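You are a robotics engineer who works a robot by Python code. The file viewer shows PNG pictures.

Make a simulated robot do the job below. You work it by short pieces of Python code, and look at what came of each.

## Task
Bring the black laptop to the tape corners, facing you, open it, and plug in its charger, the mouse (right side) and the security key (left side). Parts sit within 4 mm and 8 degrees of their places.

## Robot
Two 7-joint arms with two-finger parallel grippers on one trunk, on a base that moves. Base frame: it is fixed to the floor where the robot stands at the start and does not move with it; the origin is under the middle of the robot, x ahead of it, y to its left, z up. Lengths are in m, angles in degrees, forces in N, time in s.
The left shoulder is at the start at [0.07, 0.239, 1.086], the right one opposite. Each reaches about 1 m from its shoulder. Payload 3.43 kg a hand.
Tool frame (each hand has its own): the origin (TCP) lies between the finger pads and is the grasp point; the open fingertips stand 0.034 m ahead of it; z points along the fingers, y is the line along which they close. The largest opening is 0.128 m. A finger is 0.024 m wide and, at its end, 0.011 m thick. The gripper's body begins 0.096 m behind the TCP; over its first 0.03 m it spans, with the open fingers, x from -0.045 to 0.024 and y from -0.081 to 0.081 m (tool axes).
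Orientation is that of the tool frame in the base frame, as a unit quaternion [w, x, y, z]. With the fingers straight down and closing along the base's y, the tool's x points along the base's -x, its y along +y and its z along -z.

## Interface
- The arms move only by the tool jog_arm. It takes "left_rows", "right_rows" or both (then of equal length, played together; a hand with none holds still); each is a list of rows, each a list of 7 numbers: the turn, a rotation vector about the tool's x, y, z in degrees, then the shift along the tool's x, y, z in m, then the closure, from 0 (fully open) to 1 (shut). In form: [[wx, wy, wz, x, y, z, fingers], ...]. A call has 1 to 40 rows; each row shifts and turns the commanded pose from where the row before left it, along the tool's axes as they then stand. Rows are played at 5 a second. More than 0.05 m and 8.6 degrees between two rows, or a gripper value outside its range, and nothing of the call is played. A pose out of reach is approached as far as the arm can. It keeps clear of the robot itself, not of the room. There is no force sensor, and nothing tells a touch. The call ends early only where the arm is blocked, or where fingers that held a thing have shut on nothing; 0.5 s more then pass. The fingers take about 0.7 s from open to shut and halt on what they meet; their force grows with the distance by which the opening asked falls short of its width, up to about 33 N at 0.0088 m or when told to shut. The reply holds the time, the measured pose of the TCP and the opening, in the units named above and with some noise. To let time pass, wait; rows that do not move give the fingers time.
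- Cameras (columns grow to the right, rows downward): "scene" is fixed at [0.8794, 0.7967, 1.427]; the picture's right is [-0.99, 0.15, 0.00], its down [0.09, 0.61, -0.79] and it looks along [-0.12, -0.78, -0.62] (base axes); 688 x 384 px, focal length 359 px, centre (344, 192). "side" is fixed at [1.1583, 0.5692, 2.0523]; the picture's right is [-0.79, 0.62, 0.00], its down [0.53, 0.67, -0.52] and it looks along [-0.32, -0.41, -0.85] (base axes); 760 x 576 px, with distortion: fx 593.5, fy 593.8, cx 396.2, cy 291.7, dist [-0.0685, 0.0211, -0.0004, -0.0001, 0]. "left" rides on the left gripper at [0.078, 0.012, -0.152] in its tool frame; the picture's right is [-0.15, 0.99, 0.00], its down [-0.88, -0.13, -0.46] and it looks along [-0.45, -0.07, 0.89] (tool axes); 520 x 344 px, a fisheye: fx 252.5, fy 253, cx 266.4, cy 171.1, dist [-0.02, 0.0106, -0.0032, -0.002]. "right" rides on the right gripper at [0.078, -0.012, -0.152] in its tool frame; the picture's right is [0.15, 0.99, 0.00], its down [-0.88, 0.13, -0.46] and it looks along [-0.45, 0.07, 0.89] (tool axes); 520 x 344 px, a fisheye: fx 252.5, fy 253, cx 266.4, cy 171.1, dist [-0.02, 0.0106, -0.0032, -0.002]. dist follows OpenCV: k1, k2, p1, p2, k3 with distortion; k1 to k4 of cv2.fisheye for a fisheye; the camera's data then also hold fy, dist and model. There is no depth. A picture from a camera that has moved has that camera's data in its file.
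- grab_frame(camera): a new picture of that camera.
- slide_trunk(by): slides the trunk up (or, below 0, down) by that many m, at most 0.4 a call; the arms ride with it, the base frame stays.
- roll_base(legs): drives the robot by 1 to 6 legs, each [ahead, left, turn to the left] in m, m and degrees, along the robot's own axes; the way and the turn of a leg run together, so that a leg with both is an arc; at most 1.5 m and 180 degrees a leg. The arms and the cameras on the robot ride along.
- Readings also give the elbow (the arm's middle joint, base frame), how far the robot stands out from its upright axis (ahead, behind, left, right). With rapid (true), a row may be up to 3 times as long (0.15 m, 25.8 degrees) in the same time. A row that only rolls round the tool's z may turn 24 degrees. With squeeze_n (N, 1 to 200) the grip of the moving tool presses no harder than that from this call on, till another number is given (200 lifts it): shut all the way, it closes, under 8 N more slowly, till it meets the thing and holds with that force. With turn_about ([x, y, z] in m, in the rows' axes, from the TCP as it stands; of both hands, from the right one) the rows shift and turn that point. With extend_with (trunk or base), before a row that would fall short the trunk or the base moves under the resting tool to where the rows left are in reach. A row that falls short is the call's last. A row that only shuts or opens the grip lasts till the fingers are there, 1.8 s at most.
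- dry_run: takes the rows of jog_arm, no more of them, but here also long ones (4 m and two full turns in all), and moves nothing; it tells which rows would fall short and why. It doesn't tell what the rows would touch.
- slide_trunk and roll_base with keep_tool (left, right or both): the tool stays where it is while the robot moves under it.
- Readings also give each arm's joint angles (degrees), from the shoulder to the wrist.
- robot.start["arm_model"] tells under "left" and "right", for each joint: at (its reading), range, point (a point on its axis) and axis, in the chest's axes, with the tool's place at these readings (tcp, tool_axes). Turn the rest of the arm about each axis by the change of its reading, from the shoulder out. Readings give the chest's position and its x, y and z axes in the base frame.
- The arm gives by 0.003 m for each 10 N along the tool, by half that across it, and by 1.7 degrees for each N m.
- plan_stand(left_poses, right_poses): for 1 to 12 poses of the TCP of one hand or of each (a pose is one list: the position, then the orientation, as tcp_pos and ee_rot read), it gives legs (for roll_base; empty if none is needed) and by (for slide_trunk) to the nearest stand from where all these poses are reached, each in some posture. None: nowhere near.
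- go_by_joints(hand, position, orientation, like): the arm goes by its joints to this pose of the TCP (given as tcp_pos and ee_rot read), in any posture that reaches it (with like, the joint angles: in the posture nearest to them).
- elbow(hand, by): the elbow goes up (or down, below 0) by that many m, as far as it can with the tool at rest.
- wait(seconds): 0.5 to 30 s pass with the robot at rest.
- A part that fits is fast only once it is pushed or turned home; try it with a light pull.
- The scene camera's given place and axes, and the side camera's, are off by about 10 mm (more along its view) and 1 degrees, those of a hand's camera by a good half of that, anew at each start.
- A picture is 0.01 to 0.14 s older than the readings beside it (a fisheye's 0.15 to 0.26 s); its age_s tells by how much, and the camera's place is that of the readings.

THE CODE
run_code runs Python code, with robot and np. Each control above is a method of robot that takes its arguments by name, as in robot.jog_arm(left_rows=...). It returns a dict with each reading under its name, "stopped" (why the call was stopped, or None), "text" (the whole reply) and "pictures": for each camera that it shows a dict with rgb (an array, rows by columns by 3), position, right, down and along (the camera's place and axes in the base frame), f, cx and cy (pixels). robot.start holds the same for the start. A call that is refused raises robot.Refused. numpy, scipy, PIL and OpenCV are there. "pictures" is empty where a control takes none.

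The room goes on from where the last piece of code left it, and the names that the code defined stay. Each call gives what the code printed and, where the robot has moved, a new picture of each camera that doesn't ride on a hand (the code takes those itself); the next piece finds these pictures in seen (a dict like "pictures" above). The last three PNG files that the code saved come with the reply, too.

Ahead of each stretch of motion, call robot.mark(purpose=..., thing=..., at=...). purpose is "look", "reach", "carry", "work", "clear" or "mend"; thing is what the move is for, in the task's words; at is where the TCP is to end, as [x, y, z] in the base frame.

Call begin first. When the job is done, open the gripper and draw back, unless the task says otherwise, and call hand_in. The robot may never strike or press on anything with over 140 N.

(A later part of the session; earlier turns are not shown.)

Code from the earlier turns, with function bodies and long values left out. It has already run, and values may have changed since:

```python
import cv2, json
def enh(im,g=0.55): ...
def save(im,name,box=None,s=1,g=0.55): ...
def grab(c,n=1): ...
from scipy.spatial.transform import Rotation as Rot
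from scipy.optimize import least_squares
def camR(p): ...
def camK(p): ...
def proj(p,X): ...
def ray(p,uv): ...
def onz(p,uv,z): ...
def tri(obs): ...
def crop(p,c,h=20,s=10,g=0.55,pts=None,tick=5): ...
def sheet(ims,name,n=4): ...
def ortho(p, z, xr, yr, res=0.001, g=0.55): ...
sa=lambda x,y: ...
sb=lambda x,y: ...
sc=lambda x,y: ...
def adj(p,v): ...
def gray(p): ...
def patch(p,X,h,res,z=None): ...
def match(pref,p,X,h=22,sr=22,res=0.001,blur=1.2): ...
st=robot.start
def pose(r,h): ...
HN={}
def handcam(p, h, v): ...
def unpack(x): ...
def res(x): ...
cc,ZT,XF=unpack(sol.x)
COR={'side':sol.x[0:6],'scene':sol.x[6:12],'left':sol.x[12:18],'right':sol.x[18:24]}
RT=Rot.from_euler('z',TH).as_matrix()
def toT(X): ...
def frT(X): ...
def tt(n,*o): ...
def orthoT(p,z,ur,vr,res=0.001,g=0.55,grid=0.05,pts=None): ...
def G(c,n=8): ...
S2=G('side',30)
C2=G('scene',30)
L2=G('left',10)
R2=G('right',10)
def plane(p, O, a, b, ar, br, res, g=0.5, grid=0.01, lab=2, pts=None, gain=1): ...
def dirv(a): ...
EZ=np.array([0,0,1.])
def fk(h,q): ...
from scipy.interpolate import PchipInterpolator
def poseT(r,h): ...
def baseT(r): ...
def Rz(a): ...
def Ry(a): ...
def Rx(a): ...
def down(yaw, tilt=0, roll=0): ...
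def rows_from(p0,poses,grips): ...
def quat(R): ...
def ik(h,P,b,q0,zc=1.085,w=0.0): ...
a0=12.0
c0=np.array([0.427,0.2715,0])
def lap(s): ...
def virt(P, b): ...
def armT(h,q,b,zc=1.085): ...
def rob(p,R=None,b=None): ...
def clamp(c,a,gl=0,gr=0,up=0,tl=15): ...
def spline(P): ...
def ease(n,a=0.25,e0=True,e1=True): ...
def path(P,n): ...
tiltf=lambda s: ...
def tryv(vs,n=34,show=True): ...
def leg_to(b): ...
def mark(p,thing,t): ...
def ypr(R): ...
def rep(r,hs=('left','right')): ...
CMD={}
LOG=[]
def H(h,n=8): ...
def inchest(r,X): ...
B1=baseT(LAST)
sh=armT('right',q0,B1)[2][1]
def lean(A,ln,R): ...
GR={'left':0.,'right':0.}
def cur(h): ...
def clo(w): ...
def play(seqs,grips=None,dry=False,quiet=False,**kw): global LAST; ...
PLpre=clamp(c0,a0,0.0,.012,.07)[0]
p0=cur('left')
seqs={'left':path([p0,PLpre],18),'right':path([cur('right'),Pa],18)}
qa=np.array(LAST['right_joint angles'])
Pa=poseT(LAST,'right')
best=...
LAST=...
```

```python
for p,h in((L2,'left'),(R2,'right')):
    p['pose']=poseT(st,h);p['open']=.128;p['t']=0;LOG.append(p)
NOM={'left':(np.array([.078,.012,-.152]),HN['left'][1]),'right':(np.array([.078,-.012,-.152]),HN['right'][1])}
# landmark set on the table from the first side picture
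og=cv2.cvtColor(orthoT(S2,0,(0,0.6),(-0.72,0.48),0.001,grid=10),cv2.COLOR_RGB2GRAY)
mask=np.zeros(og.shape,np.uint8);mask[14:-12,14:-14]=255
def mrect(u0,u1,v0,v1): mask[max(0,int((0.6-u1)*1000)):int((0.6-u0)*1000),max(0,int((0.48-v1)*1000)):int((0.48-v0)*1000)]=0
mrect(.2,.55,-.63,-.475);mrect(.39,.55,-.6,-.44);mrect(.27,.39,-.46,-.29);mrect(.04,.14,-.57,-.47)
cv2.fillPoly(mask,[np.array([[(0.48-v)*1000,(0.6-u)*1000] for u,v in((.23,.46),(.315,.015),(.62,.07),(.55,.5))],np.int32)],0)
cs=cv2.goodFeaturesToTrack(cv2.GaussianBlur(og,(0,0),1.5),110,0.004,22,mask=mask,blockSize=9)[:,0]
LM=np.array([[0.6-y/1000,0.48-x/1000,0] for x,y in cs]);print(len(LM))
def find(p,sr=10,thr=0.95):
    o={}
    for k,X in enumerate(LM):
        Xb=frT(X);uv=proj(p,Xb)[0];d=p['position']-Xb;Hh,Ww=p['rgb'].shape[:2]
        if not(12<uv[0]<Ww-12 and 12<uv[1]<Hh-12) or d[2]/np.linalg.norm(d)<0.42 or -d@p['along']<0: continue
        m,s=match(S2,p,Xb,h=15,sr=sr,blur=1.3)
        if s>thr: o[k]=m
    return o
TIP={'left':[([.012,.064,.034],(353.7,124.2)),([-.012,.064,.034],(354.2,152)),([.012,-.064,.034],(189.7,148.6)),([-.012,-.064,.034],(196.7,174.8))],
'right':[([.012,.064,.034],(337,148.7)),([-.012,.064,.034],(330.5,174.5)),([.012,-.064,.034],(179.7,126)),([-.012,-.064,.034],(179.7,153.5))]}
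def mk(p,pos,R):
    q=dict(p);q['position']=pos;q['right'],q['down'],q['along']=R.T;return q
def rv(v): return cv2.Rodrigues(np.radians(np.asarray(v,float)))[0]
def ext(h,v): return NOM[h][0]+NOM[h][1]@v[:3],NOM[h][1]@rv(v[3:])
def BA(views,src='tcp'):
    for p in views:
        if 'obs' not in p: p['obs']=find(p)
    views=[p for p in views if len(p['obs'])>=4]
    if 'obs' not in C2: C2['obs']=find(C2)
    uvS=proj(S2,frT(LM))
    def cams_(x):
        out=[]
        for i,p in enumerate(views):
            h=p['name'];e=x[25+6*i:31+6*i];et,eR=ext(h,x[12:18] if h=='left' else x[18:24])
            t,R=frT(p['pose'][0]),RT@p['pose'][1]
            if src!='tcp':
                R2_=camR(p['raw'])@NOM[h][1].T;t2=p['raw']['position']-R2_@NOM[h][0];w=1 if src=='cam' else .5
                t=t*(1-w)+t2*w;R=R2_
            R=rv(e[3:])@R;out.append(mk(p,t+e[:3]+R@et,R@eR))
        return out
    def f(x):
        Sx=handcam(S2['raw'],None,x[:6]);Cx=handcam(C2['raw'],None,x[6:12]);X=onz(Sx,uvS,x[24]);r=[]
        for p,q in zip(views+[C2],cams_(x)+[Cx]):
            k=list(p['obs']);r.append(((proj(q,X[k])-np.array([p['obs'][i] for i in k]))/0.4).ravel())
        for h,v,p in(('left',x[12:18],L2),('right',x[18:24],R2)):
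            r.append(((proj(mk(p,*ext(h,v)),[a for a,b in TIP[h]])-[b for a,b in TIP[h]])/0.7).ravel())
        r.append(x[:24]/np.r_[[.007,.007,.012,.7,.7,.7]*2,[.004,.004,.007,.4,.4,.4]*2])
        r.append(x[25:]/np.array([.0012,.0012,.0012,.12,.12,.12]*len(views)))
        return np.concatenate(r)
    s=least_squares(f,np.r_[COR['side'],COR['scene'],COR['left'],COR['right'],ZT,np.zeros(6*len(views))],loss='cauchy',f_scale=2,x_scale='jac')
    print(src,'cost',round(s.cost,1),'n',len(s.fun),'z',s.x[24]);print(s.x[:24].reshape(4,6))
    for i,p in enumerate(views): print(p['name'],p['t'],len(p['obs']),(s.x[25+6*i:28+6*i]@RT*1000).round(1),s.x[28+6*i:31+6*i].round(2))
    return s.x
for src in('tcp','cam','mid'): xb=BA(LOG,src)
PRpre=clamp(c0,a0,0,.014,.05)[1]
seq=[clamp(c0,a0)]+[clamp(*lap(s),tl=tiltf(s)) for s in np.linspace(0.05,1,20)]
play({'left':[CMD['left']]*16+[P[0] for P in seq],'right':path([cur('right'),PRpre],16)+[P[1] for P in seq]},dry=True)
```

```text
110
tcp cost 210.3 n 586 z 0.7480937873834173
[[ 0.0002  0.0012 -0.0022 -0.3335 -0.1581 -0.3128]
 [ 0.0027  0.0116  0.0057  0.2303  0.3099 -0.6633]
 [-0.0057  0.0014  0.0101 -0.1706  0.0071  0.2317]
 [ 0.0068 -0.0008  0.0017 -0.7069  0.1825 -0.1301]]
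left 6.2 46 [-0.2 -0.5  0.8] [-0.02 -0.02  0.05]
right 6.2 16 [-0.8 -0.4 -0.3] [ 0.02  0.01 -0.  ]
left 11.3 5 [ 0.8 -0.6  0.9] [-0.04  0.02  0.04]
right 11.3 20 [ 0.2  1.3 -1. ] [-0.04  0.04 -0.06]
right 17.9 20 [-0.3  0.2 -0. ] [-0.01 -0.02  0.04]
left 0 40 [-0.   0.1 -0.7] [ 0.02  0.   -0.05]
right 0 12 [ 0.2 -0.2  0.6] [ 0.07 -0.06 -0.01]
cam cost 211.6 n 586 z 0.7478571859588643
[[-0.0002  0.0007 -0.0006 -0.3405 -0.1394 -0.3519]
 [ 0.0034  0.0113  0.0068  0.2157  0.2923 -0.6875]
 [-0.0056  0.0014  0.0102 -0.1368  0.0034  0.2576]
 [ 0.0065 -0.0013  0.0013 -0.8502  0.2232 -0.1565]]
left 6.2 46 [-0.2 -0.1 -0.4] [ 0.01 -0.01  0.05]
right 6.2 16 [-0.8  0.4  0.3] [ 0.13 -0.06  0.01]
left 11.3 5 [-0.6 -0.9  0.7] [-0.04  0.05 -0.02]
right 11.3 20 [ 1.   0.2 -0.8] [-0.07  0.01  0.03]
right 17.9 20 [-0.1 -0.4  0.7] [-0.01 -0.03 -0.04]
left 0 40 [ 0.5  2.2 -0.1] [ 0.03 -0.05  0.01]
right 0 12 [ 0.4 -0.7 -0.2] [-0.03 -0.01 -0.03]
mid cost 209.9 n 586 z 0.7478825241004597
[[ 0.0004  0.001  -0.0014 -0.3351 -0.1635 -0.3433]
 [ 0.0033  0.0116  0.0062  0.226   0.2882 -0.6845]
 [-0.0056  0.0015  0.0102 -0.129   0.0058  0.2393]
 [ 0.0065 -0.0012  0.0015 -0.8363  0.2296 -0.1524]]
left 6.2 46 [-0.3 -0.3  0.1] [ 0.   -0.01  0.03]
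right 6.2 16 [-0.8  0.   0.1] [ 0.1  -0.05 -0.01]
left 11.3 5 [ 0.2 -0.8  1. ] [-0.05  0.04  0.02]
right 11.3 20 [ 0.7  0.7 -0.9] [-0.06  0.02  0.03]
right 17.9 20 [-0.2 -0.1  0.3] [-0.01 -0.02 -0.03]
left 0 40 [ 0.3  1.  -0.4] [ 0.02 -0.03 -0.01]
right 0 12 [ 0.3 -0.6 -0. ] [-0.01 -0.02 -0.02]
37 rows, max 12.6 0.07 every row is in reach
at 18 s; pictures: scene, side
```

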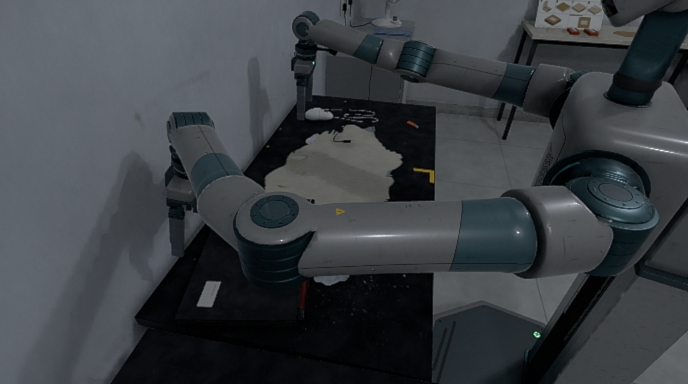

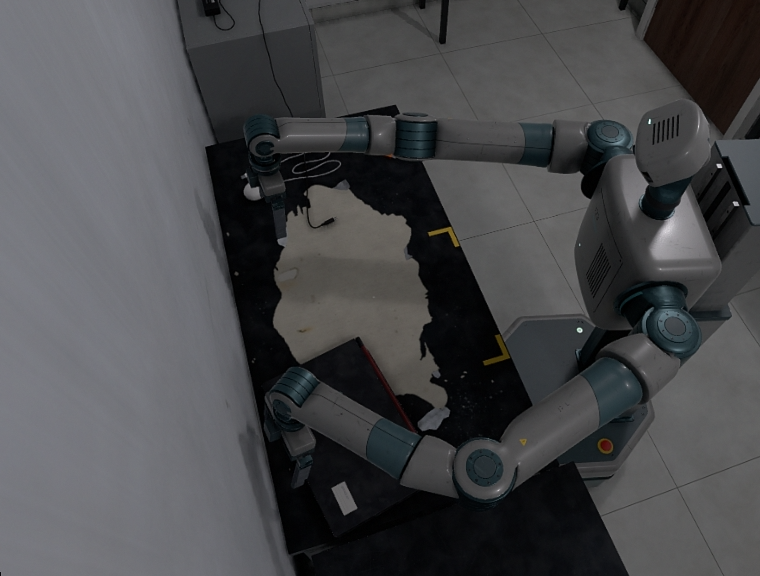

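```python
def adopt(x):
    global S2,C2,LM,EXT,Z0
    uv=proj(S2,frT(LM))
    COR['side']=x[:6];COR['scene']=x[6:12];COR['left']=x[12:18];COR['right']=x[18:24]
    for p,c in((S2,'side'),(C2,'scene')):
        q=handcam(p['raw'],None,COR[c])
        for k in('position','right','down','along'): p[k]=q[k]
    LM=toT(onz(S2,uv,x[24]));Z0=x[24]-ZT
    EXT={h:ext(h,COR[h]) for h in('left','right')}
    for p in LOG: setcam(p)
def setcam(p,P=None):
    P=P or p['pose'];t,R=frT(P[0]),RT@P[1];et,eR=EXT[p['name']]
    p['position']=t+R@et;p['right'],p['down'],p['along']=(R@eR).T;return p
def H(h,n=8):
    p=G(h,n);p['pose']=poseT(LAST,h);p['open']=LAST[h+'_opening'];p['t']=LAST['time_s'];LOG.append(p);return setcam(p)
xb=BA(LOG,'tcp');adopt(xb)
mark('reach','black laptop',PRpre[0])
seqs={'right':path([cur('right'),(np.array([0.31,0.06,0.125]),down(190)),PRpre],17)}
if play(seqs,dry=True):
    play(seqs);pr=H('right');pl=LOG[2]
    sheet([plane(p,c0+EZ*0.026,dirv(a0-90),dirv(a0),(-.22,.22),(-.18,.15),0.0005,gain=2) for p in(S2,C2,pl,pr)],'a1.png',2)
    save(pr['rgb'],'h.png',s=2)
```

```text
tcp cost 210.3 n 586 z 0.7480937873834173
[[ 0.0002  0.0012 -0.0022 -0.3335 -0.1581 -0.3128]
 [ 0.0027  0.0116  0.0057  0.2303  0.3099 -0.6633]
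 [-0.0057  0.0014  0.0101 -0.1706  0.0071  0.2317]
 [ 0.0068 -0.0008  0.0017 -0.7069  0.1825 -0.1301]]
left 6.2 46 [-0.2 -0.5  0.8] [-0.02 -0.02  0.05]
right 6.2 16 [-0.8 -0.4 -0.3] [ 0.02  0.01 -0.  ]
left 11.3 5 [ 0.8 -0.6  0.9] [-0.04  0.02  0.04]
right 11.3 20 [ 0.2  1.3 -1. ] [-0.04  0.04 -0.06]
right 17.9 20 [-0.3  0.2 -0. ] [-0.01 -0.02  0.04]
left 0 40 [-0.   0.1 -0.7] [ 0.02  0.   -0.05]
right 0 12 [ 0.2 -0.2  0.6] [ 0.07 -0.06 -0.01]
17 rows, max 0.9 0.044 every row is in reach
t 22.5 stopped None base [ -0.3063   0.1749 -14.45  ] chest z 1.0851
right [0.2693 0.2385 0.0928] [-168.13    0.02    0.23] open 0.1279 [83.0, -11.1, -81.8, 76.8, 80.6, -97.7, 60.2] elbow [ 0.13 -0.07  0.29]
   err mm [0.3 0.6 0.8] deg [-0.22 -0.06 -0.13]
{"right joints allow a turn about the tool's z of": [120.0, -230.0]}
at 22 s; pictures: scene, side, a1.png, h.png
```

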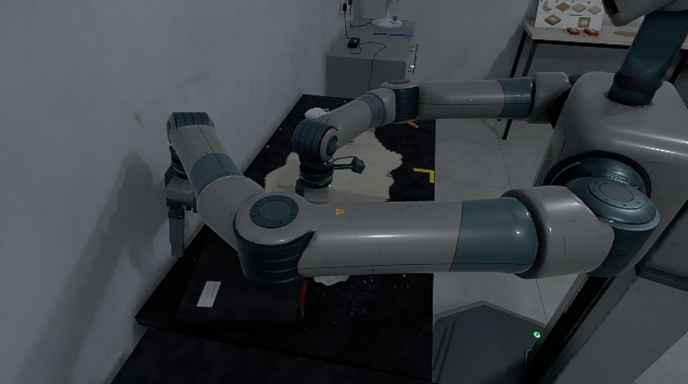

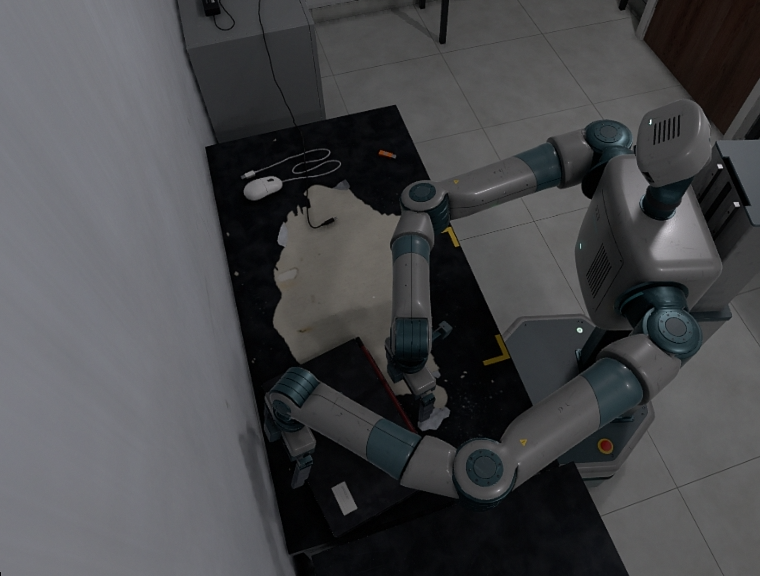

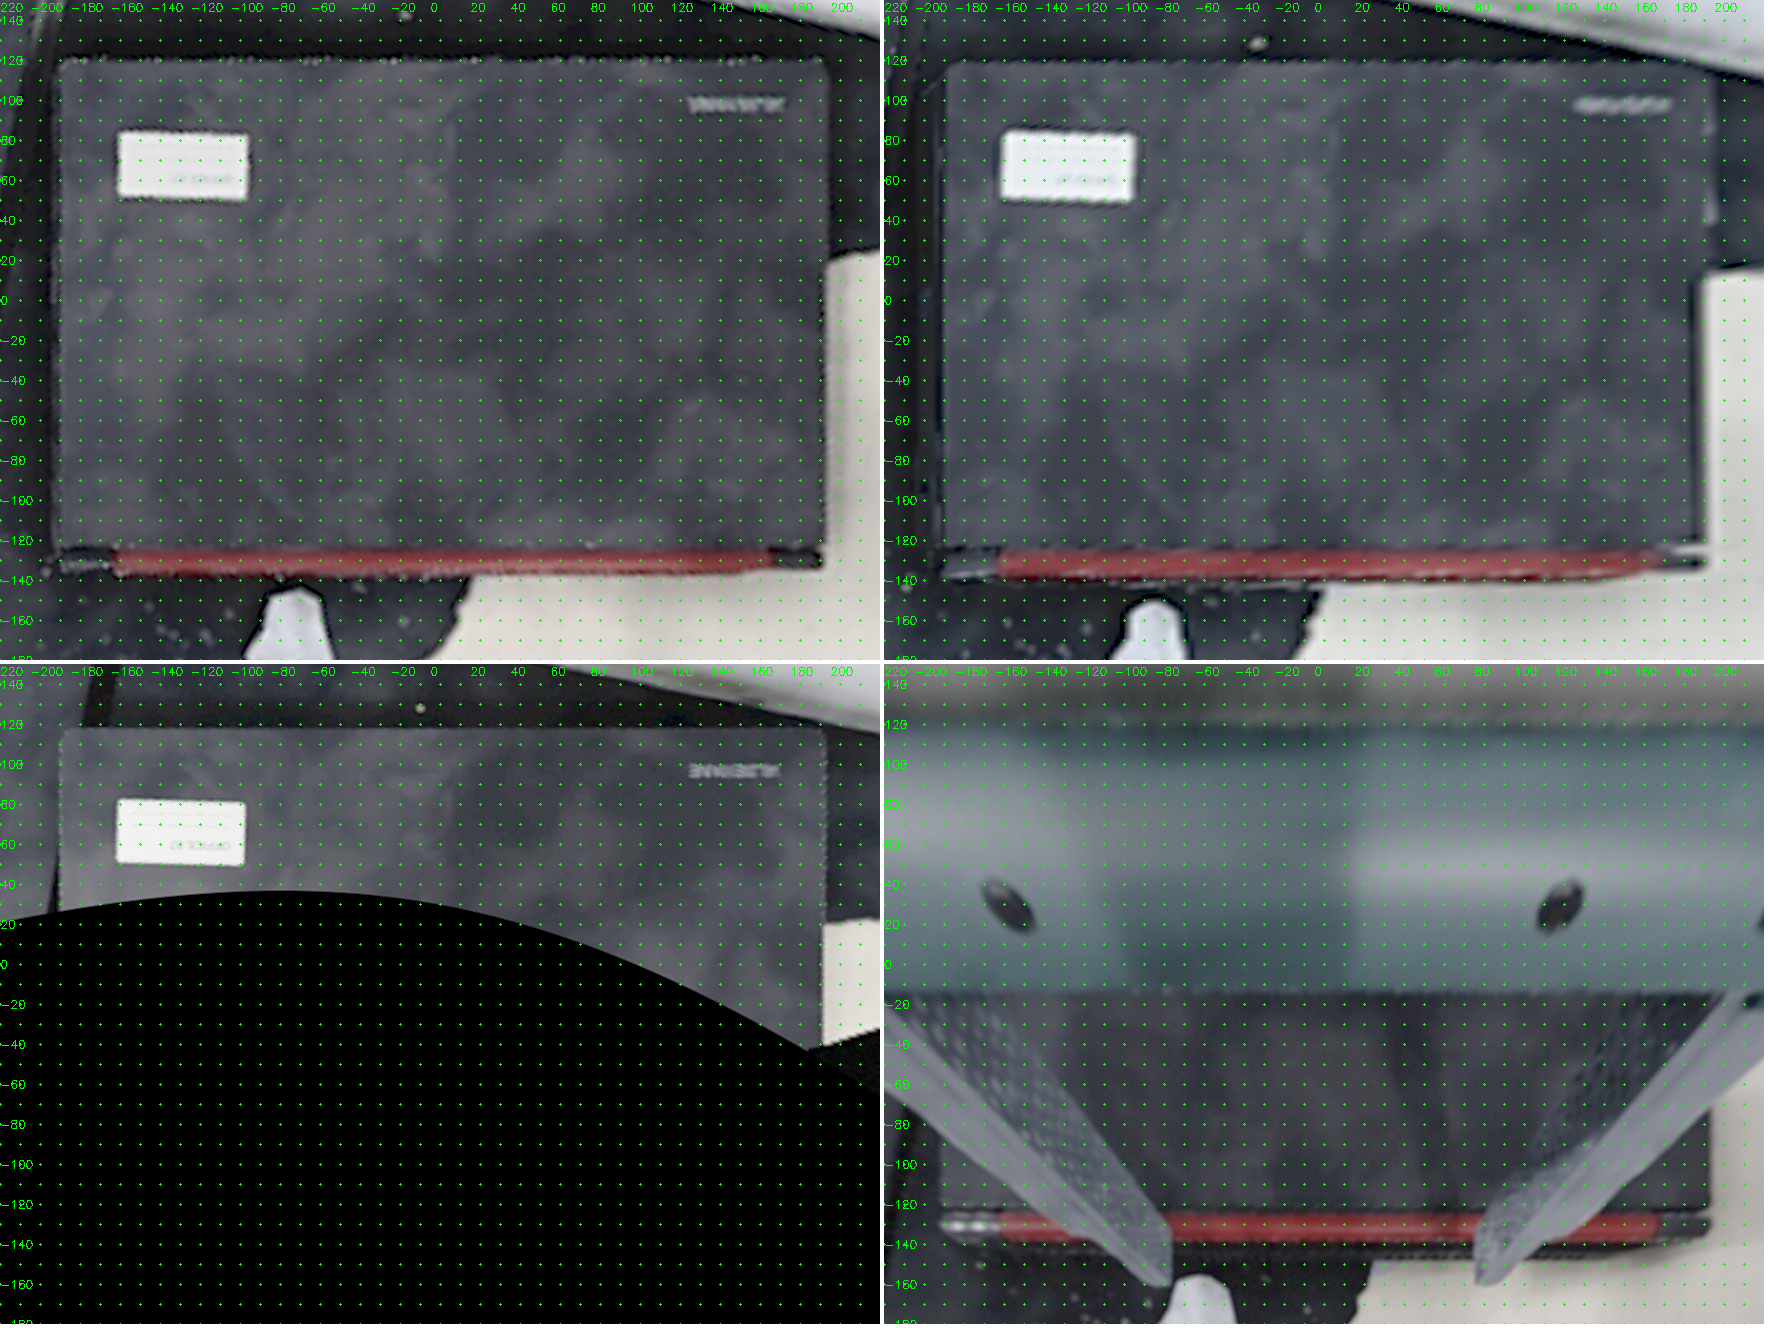

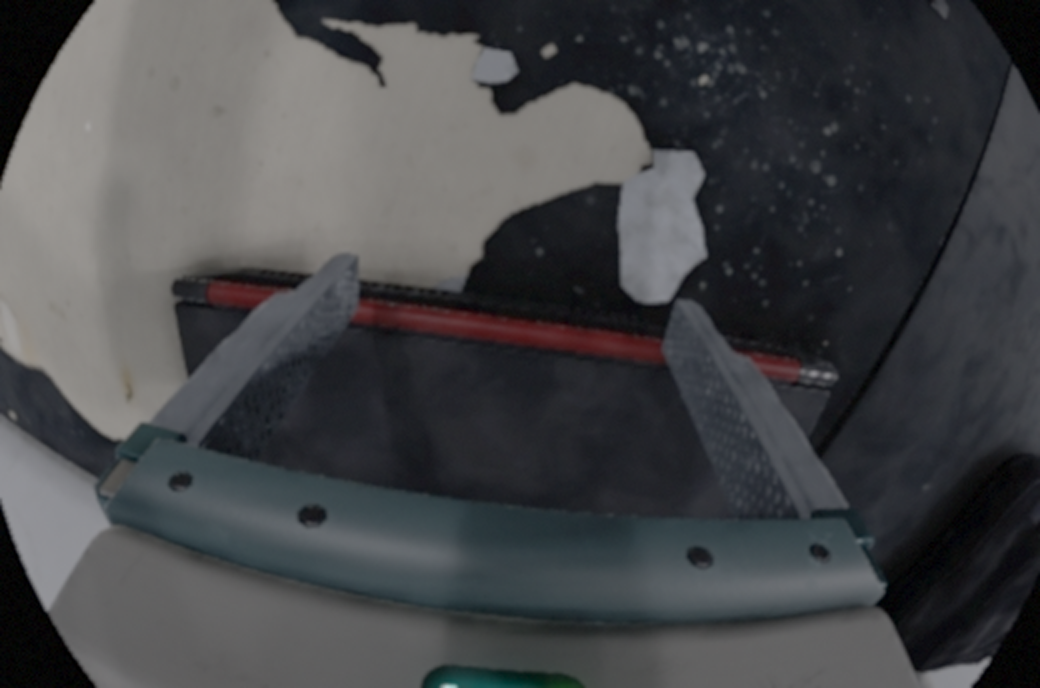

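```python
def clamp(c,a,gl=0,gr=0,up=0,tl=15):
    f=dirv(a)
    RL=down(a+180,tl);RR=down(a+180,0)
    tL=c+f*(0.1212+gl)+EZ*(0.0255+up)-RL@[0.012,0,0.016]
    tR=c-f*(0.139+gr)+EZ*(0.006+up)-RR@[-0.012,0,0.034]
    return (tL,RL),(tR,RR)
A1=clamp(c0,a0,.007,.008,.022);A2=clamp(c0,a0,.005,.005,.002);A3=clamp(c0,a0,-.0025,-.0025)
mark('reach','black laptop',A3[0][0])
seqs={h:path([cur(h),A1[i],A2[i]],7)+path([A2[i],A3[i]],4) for i,h in enumerate(('left','right'))}
if play(seqs,dry=True):
    play(seqs);pl=H('left');pr=H('right');save(np.vstack([pl['rgb'],pr['rgb']]),'h.png',s=2.2,g=.45)
```

```text
11 rows, max 0.0 0.013 every row is in reach
t 25.0 stopped None base [ -0.3064   0.1749 -14.45  ] chest z 1.0855
left [0.5505 0.2999 0.047 ] [-167.86   15.44   -0.06] open 0.1281 [85.2, 35.8, -90.6, 68.3, -106.1, 77.7, -118.6] elbow [0.23 0.51 0.31]
   err mm [0.1 2.2 3. ] deg [ 0.15 -0.42  0.15]
right [0.2766 0.2408 0.0431] [-168.01   -0.68    0.16] open 0.1276 [79.1, -12.2, -84.4, 72.4, 77.6, -94.7, 56.9] elbow [ 0.13 -0.06  0.26]
   err mm [-5.2  0.2  3.1] deg [-0.3   0.63 -0.01]
{"left joints allow a turn about the tool's z of": [50.0, -300.0], "right joints allow a turn about the tool's z of": [120.0, -220.0]}
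at 25 s; pictures: scene, side, h.png
```

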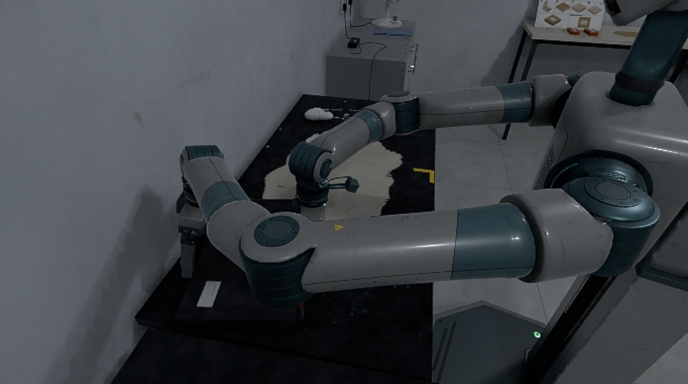

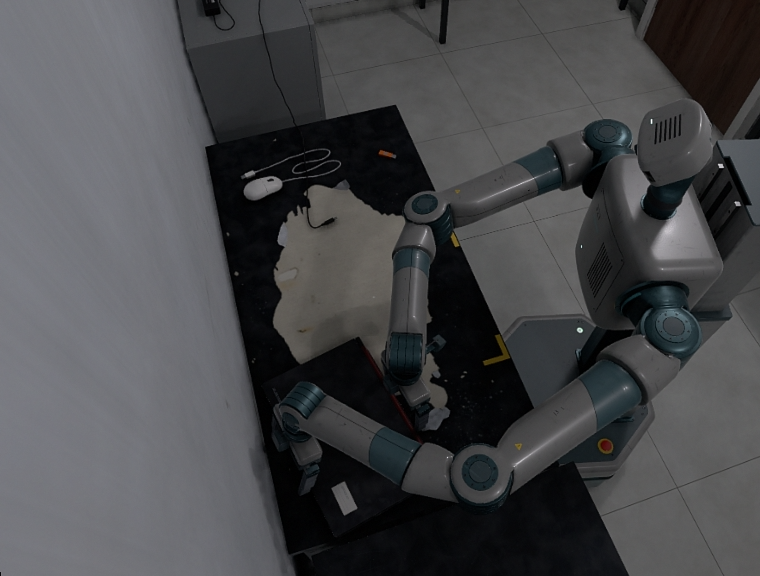

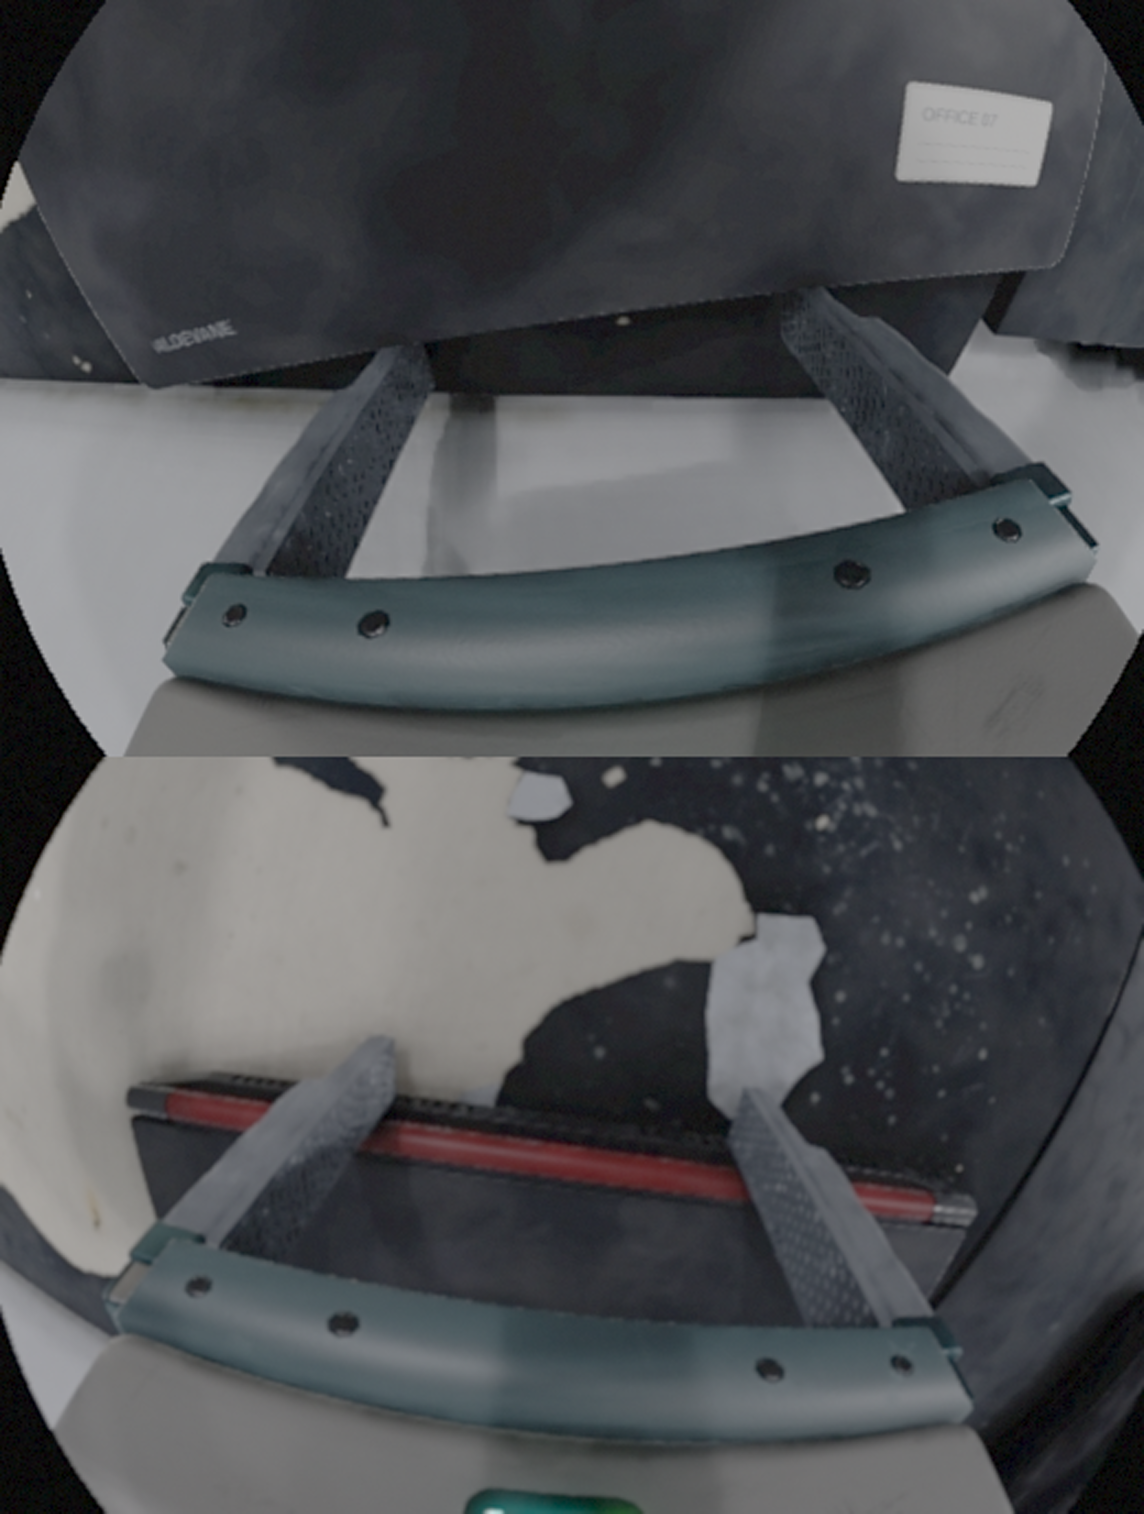

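```python
ss=np.linspace(0,1,401);PP=[clamp(*lap(s),tl=tiltf(s)) for s in ss]
dl=[max(np.linalg.norm(b[0][0]-a[0][0])/0.03,np.linalg.norm(b[1][0]-a[1][0])/0.03,np.degrees(Rot.from_matrix(a[0][1].T@b[0][1]).magnitude())/7) for a,b in zip(PP,PP[1:])]
cl=np.r_[0,np.cumsum(dl)];print(cl[-1])
def sl(s0,s1,n):
    a,b=np.interp([s0,s1],ss,cl);return np.interp(a+(b-a)*ease(n,.2),cl,ss)
SQ=-.0025
seq=[clamp(*lap(s),SQ,SQ,tl=tiltf(s)) for s in sl(0,.46,22)]
mark('carry','black laptop',seq[-1][0][0])
seqs={'left':[p[0] for p in seq],'right':[p[1] for p in seq]}
def lapviews(c,a,ps,name='a1.png'):
    sheet([plane(p,c+EZ*0.0255,dirv(a-90),dirv(a),(-.22,.22),(-.17,.16),0.0005,gain=2) for p in ps],name,2)
if play(seqs,dry=True):
    play(seqs);pl=H('left');pr=H('right');s_=G('side',16);c_=G('scene',16)
    lapviews(*lap(.46),(s_,c_,pl,pr))
```

```text
25.617143581471332
22 rows, max 4.9 0.021 every row is in reach
t 30.1 stopped None base [ -0.3064   0.1749 -14.45  ] chest z 1.085
left [0.2639 0.2639 0.0439] [-95.18   5.08  -0.32] open 0.1277 [79.2, 45.1, -84.6, 117.3, -98.6, 96.6, -8.9] elbow [0.21 0.58 0.28]
   err mm [0.5 7.7 1.6] deg [ 0.9   0.25 -2.36]
right [ 0.2497 -0.0271  0.0403] [-95.07  -1.15  -0.32] open 0.1281 [81.6, 22.1, -87.2, 99.1, 82.0, -91.9, -23.0] elbow [ 0.06 -0.31  0.28]
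   err mm [-0.  -5.7  0.3] deg [-1.13  0.4  -2.27]
{"left joints allow a turn about the tool's z of": [160.0, -180.0], "right joints allow a turn about the tool's z of": [200.0, -140.0]}
at 30 s; pictures: scene, side, a1.png
```

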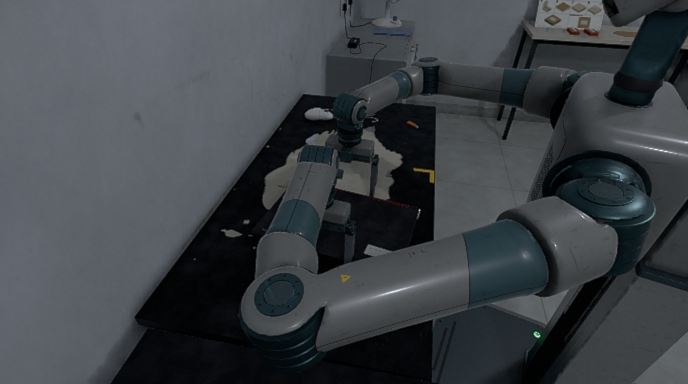

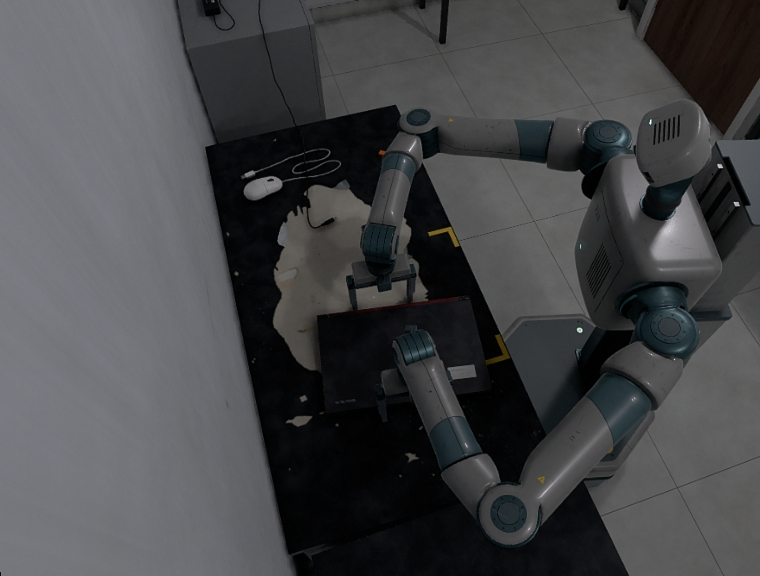

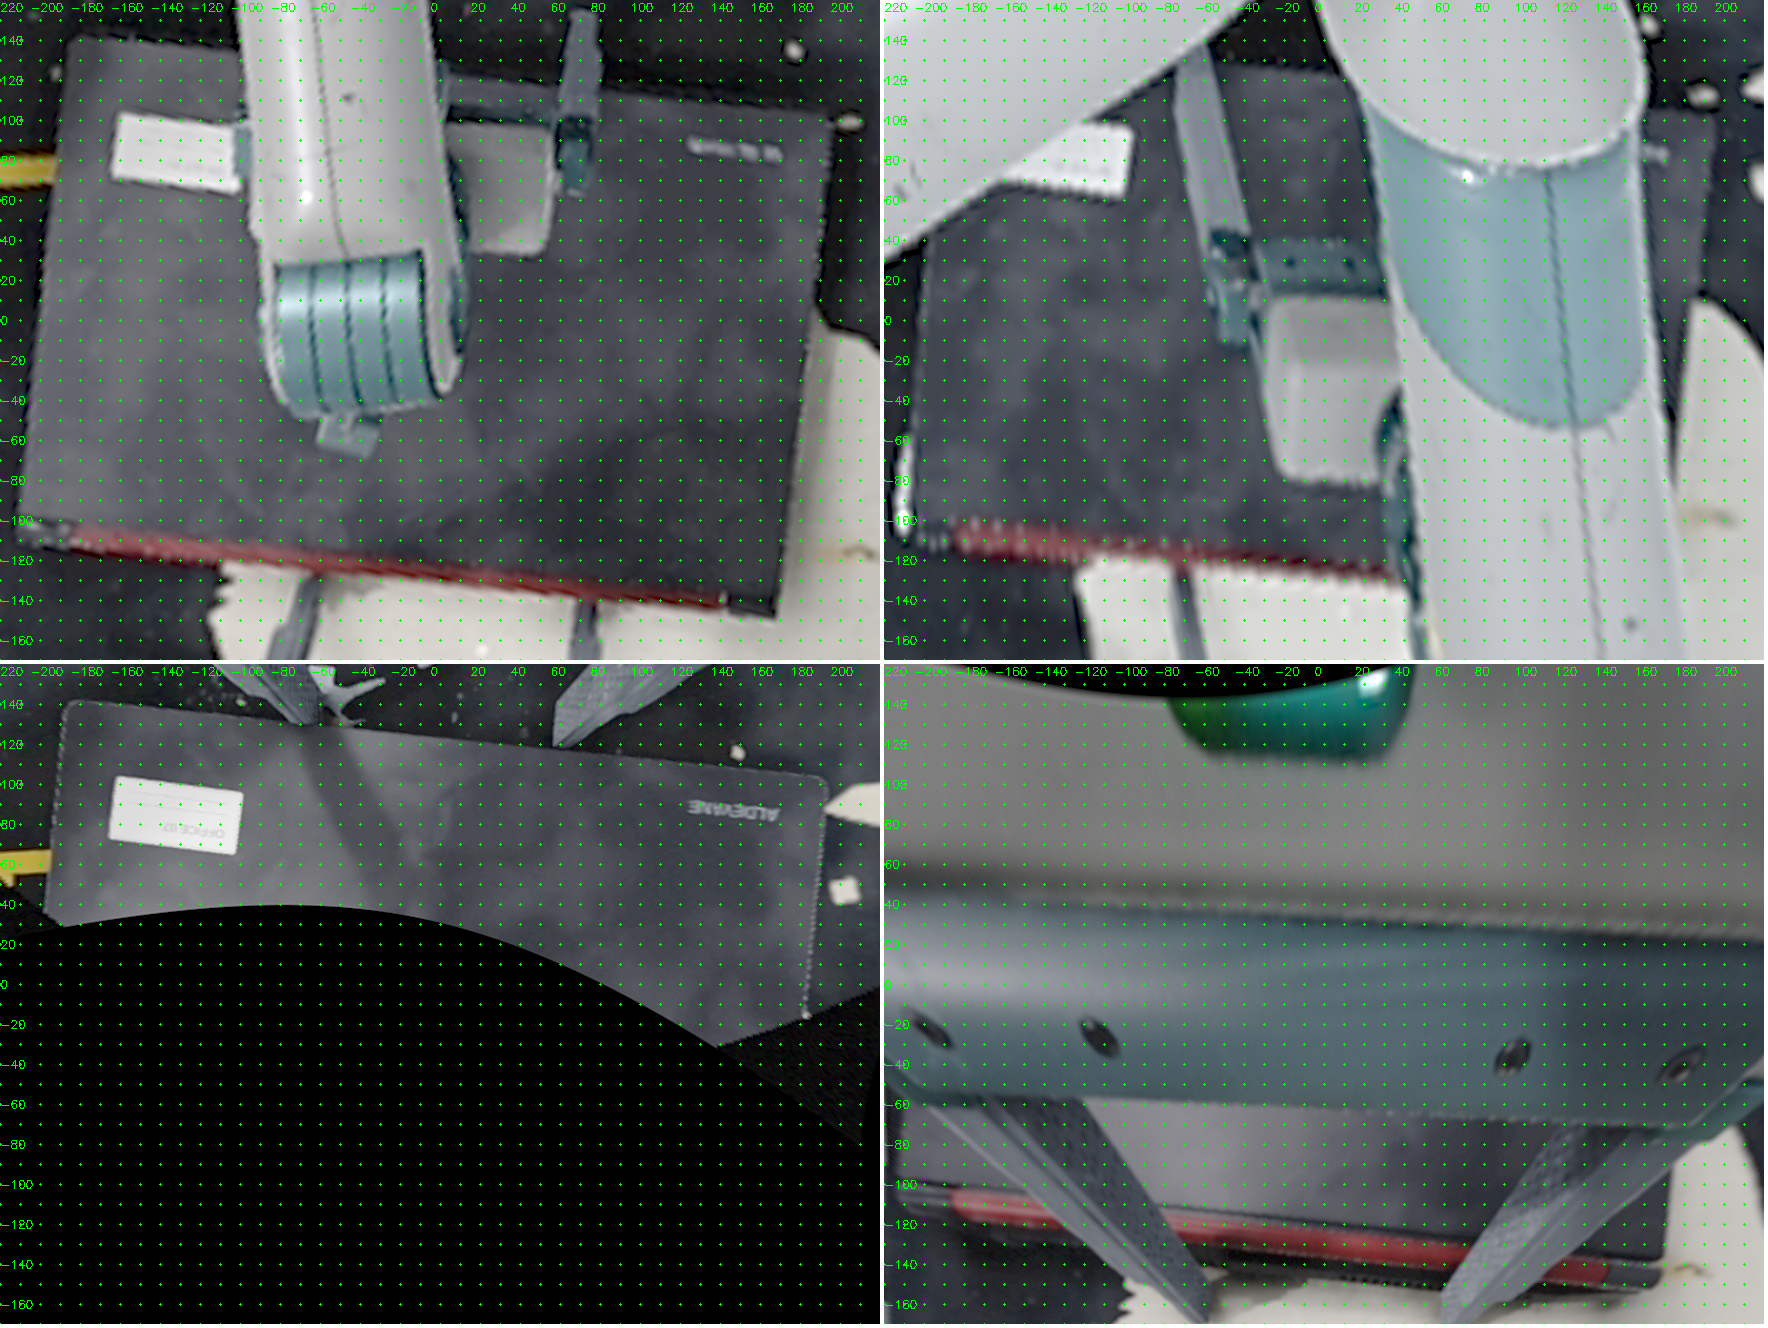

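```python
sheet([crop(s_,(352,408),(40,18),14,g=.35),crop(s_,(470,392),(40,18),14,g=.35),crop(c_,(338,255),(40,18),14,g=.35)],'b1.png',1)
def lappath(keys,n,e0=True):
    K=np.array(keys,float);d=np.r_[0,np.cumsum(np.hypot(np.linalg.norm(np.diff(K[:,:2],axis=0),axis=1)/.03,np.diff(K[:,2])/7))]
    f=PchipInterpolator(d/d[-1],K);seq=[]
    for s in ease(n,.22):
        k=f(s);seq.append(clamp(np.r_[k[:2],0],k[2],SQ,SQ,tl=k[3]))
    return {'left':[p[0] for p in seq],'right':[p[1] for p in seq]}
c,a=lap(.46)
K1=[0.172,0.010,178,0]
seqs=lappath([[c[0],c[1],a,tiltf(.46)],[0.243,0.048,122,0],[0.21,0.015,157,0],K1],20)
mark('carry','black laptop',seqs['left'][-1][0])
if play(seqs,dry=True):
    play(seqs);pl=H('left');pr=H('right');s_=G('side',16);c_=G('scene',16)
    sheet([orthoT(p,.0255,(-.02,.34),(-.24,.24),.00055,g=.4,grid=.02) for p in(s_,c_,pl,pr)],'a1.png',2)
```

```text
20 rows, max 6.1 0.022 every row is in reach
t 34.6 stopped None base [ -0.3063   0.1749 -14.45  ] chest z 1.0837
left [0.0304 0.0136 0.0416] [-4.82  0.86  0.16] open 0.1282 [77.9, 5.0, -88.8, 123.0, -99.6, 96.3, 127.2] elbow [0.23 0.29 0.25]
   err mm [-11.   -0.9   0.1] deg [ 0.21  0.85 -2.82]
right [0.3277 0.0026 0.0391] [-5.18 -1.44 -0.14] open 0.1281 [84.5, 13.4, -90.2, 82.2, 83.4, -87.2, -120.6] elbow [ 0.09 -0.25  0.3 ]
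   err mm [ 7.3 -2.2 -0.9] deg [-0.23 -1.43 -3.18]
{"left joints allow a turn about the tool's z of": [300.0, -40.0], "right joints allow a turn about the tool's z of": [300.0, -40.0]}
at 35 s; pictures: scene, side, b1.png, a1.png
```

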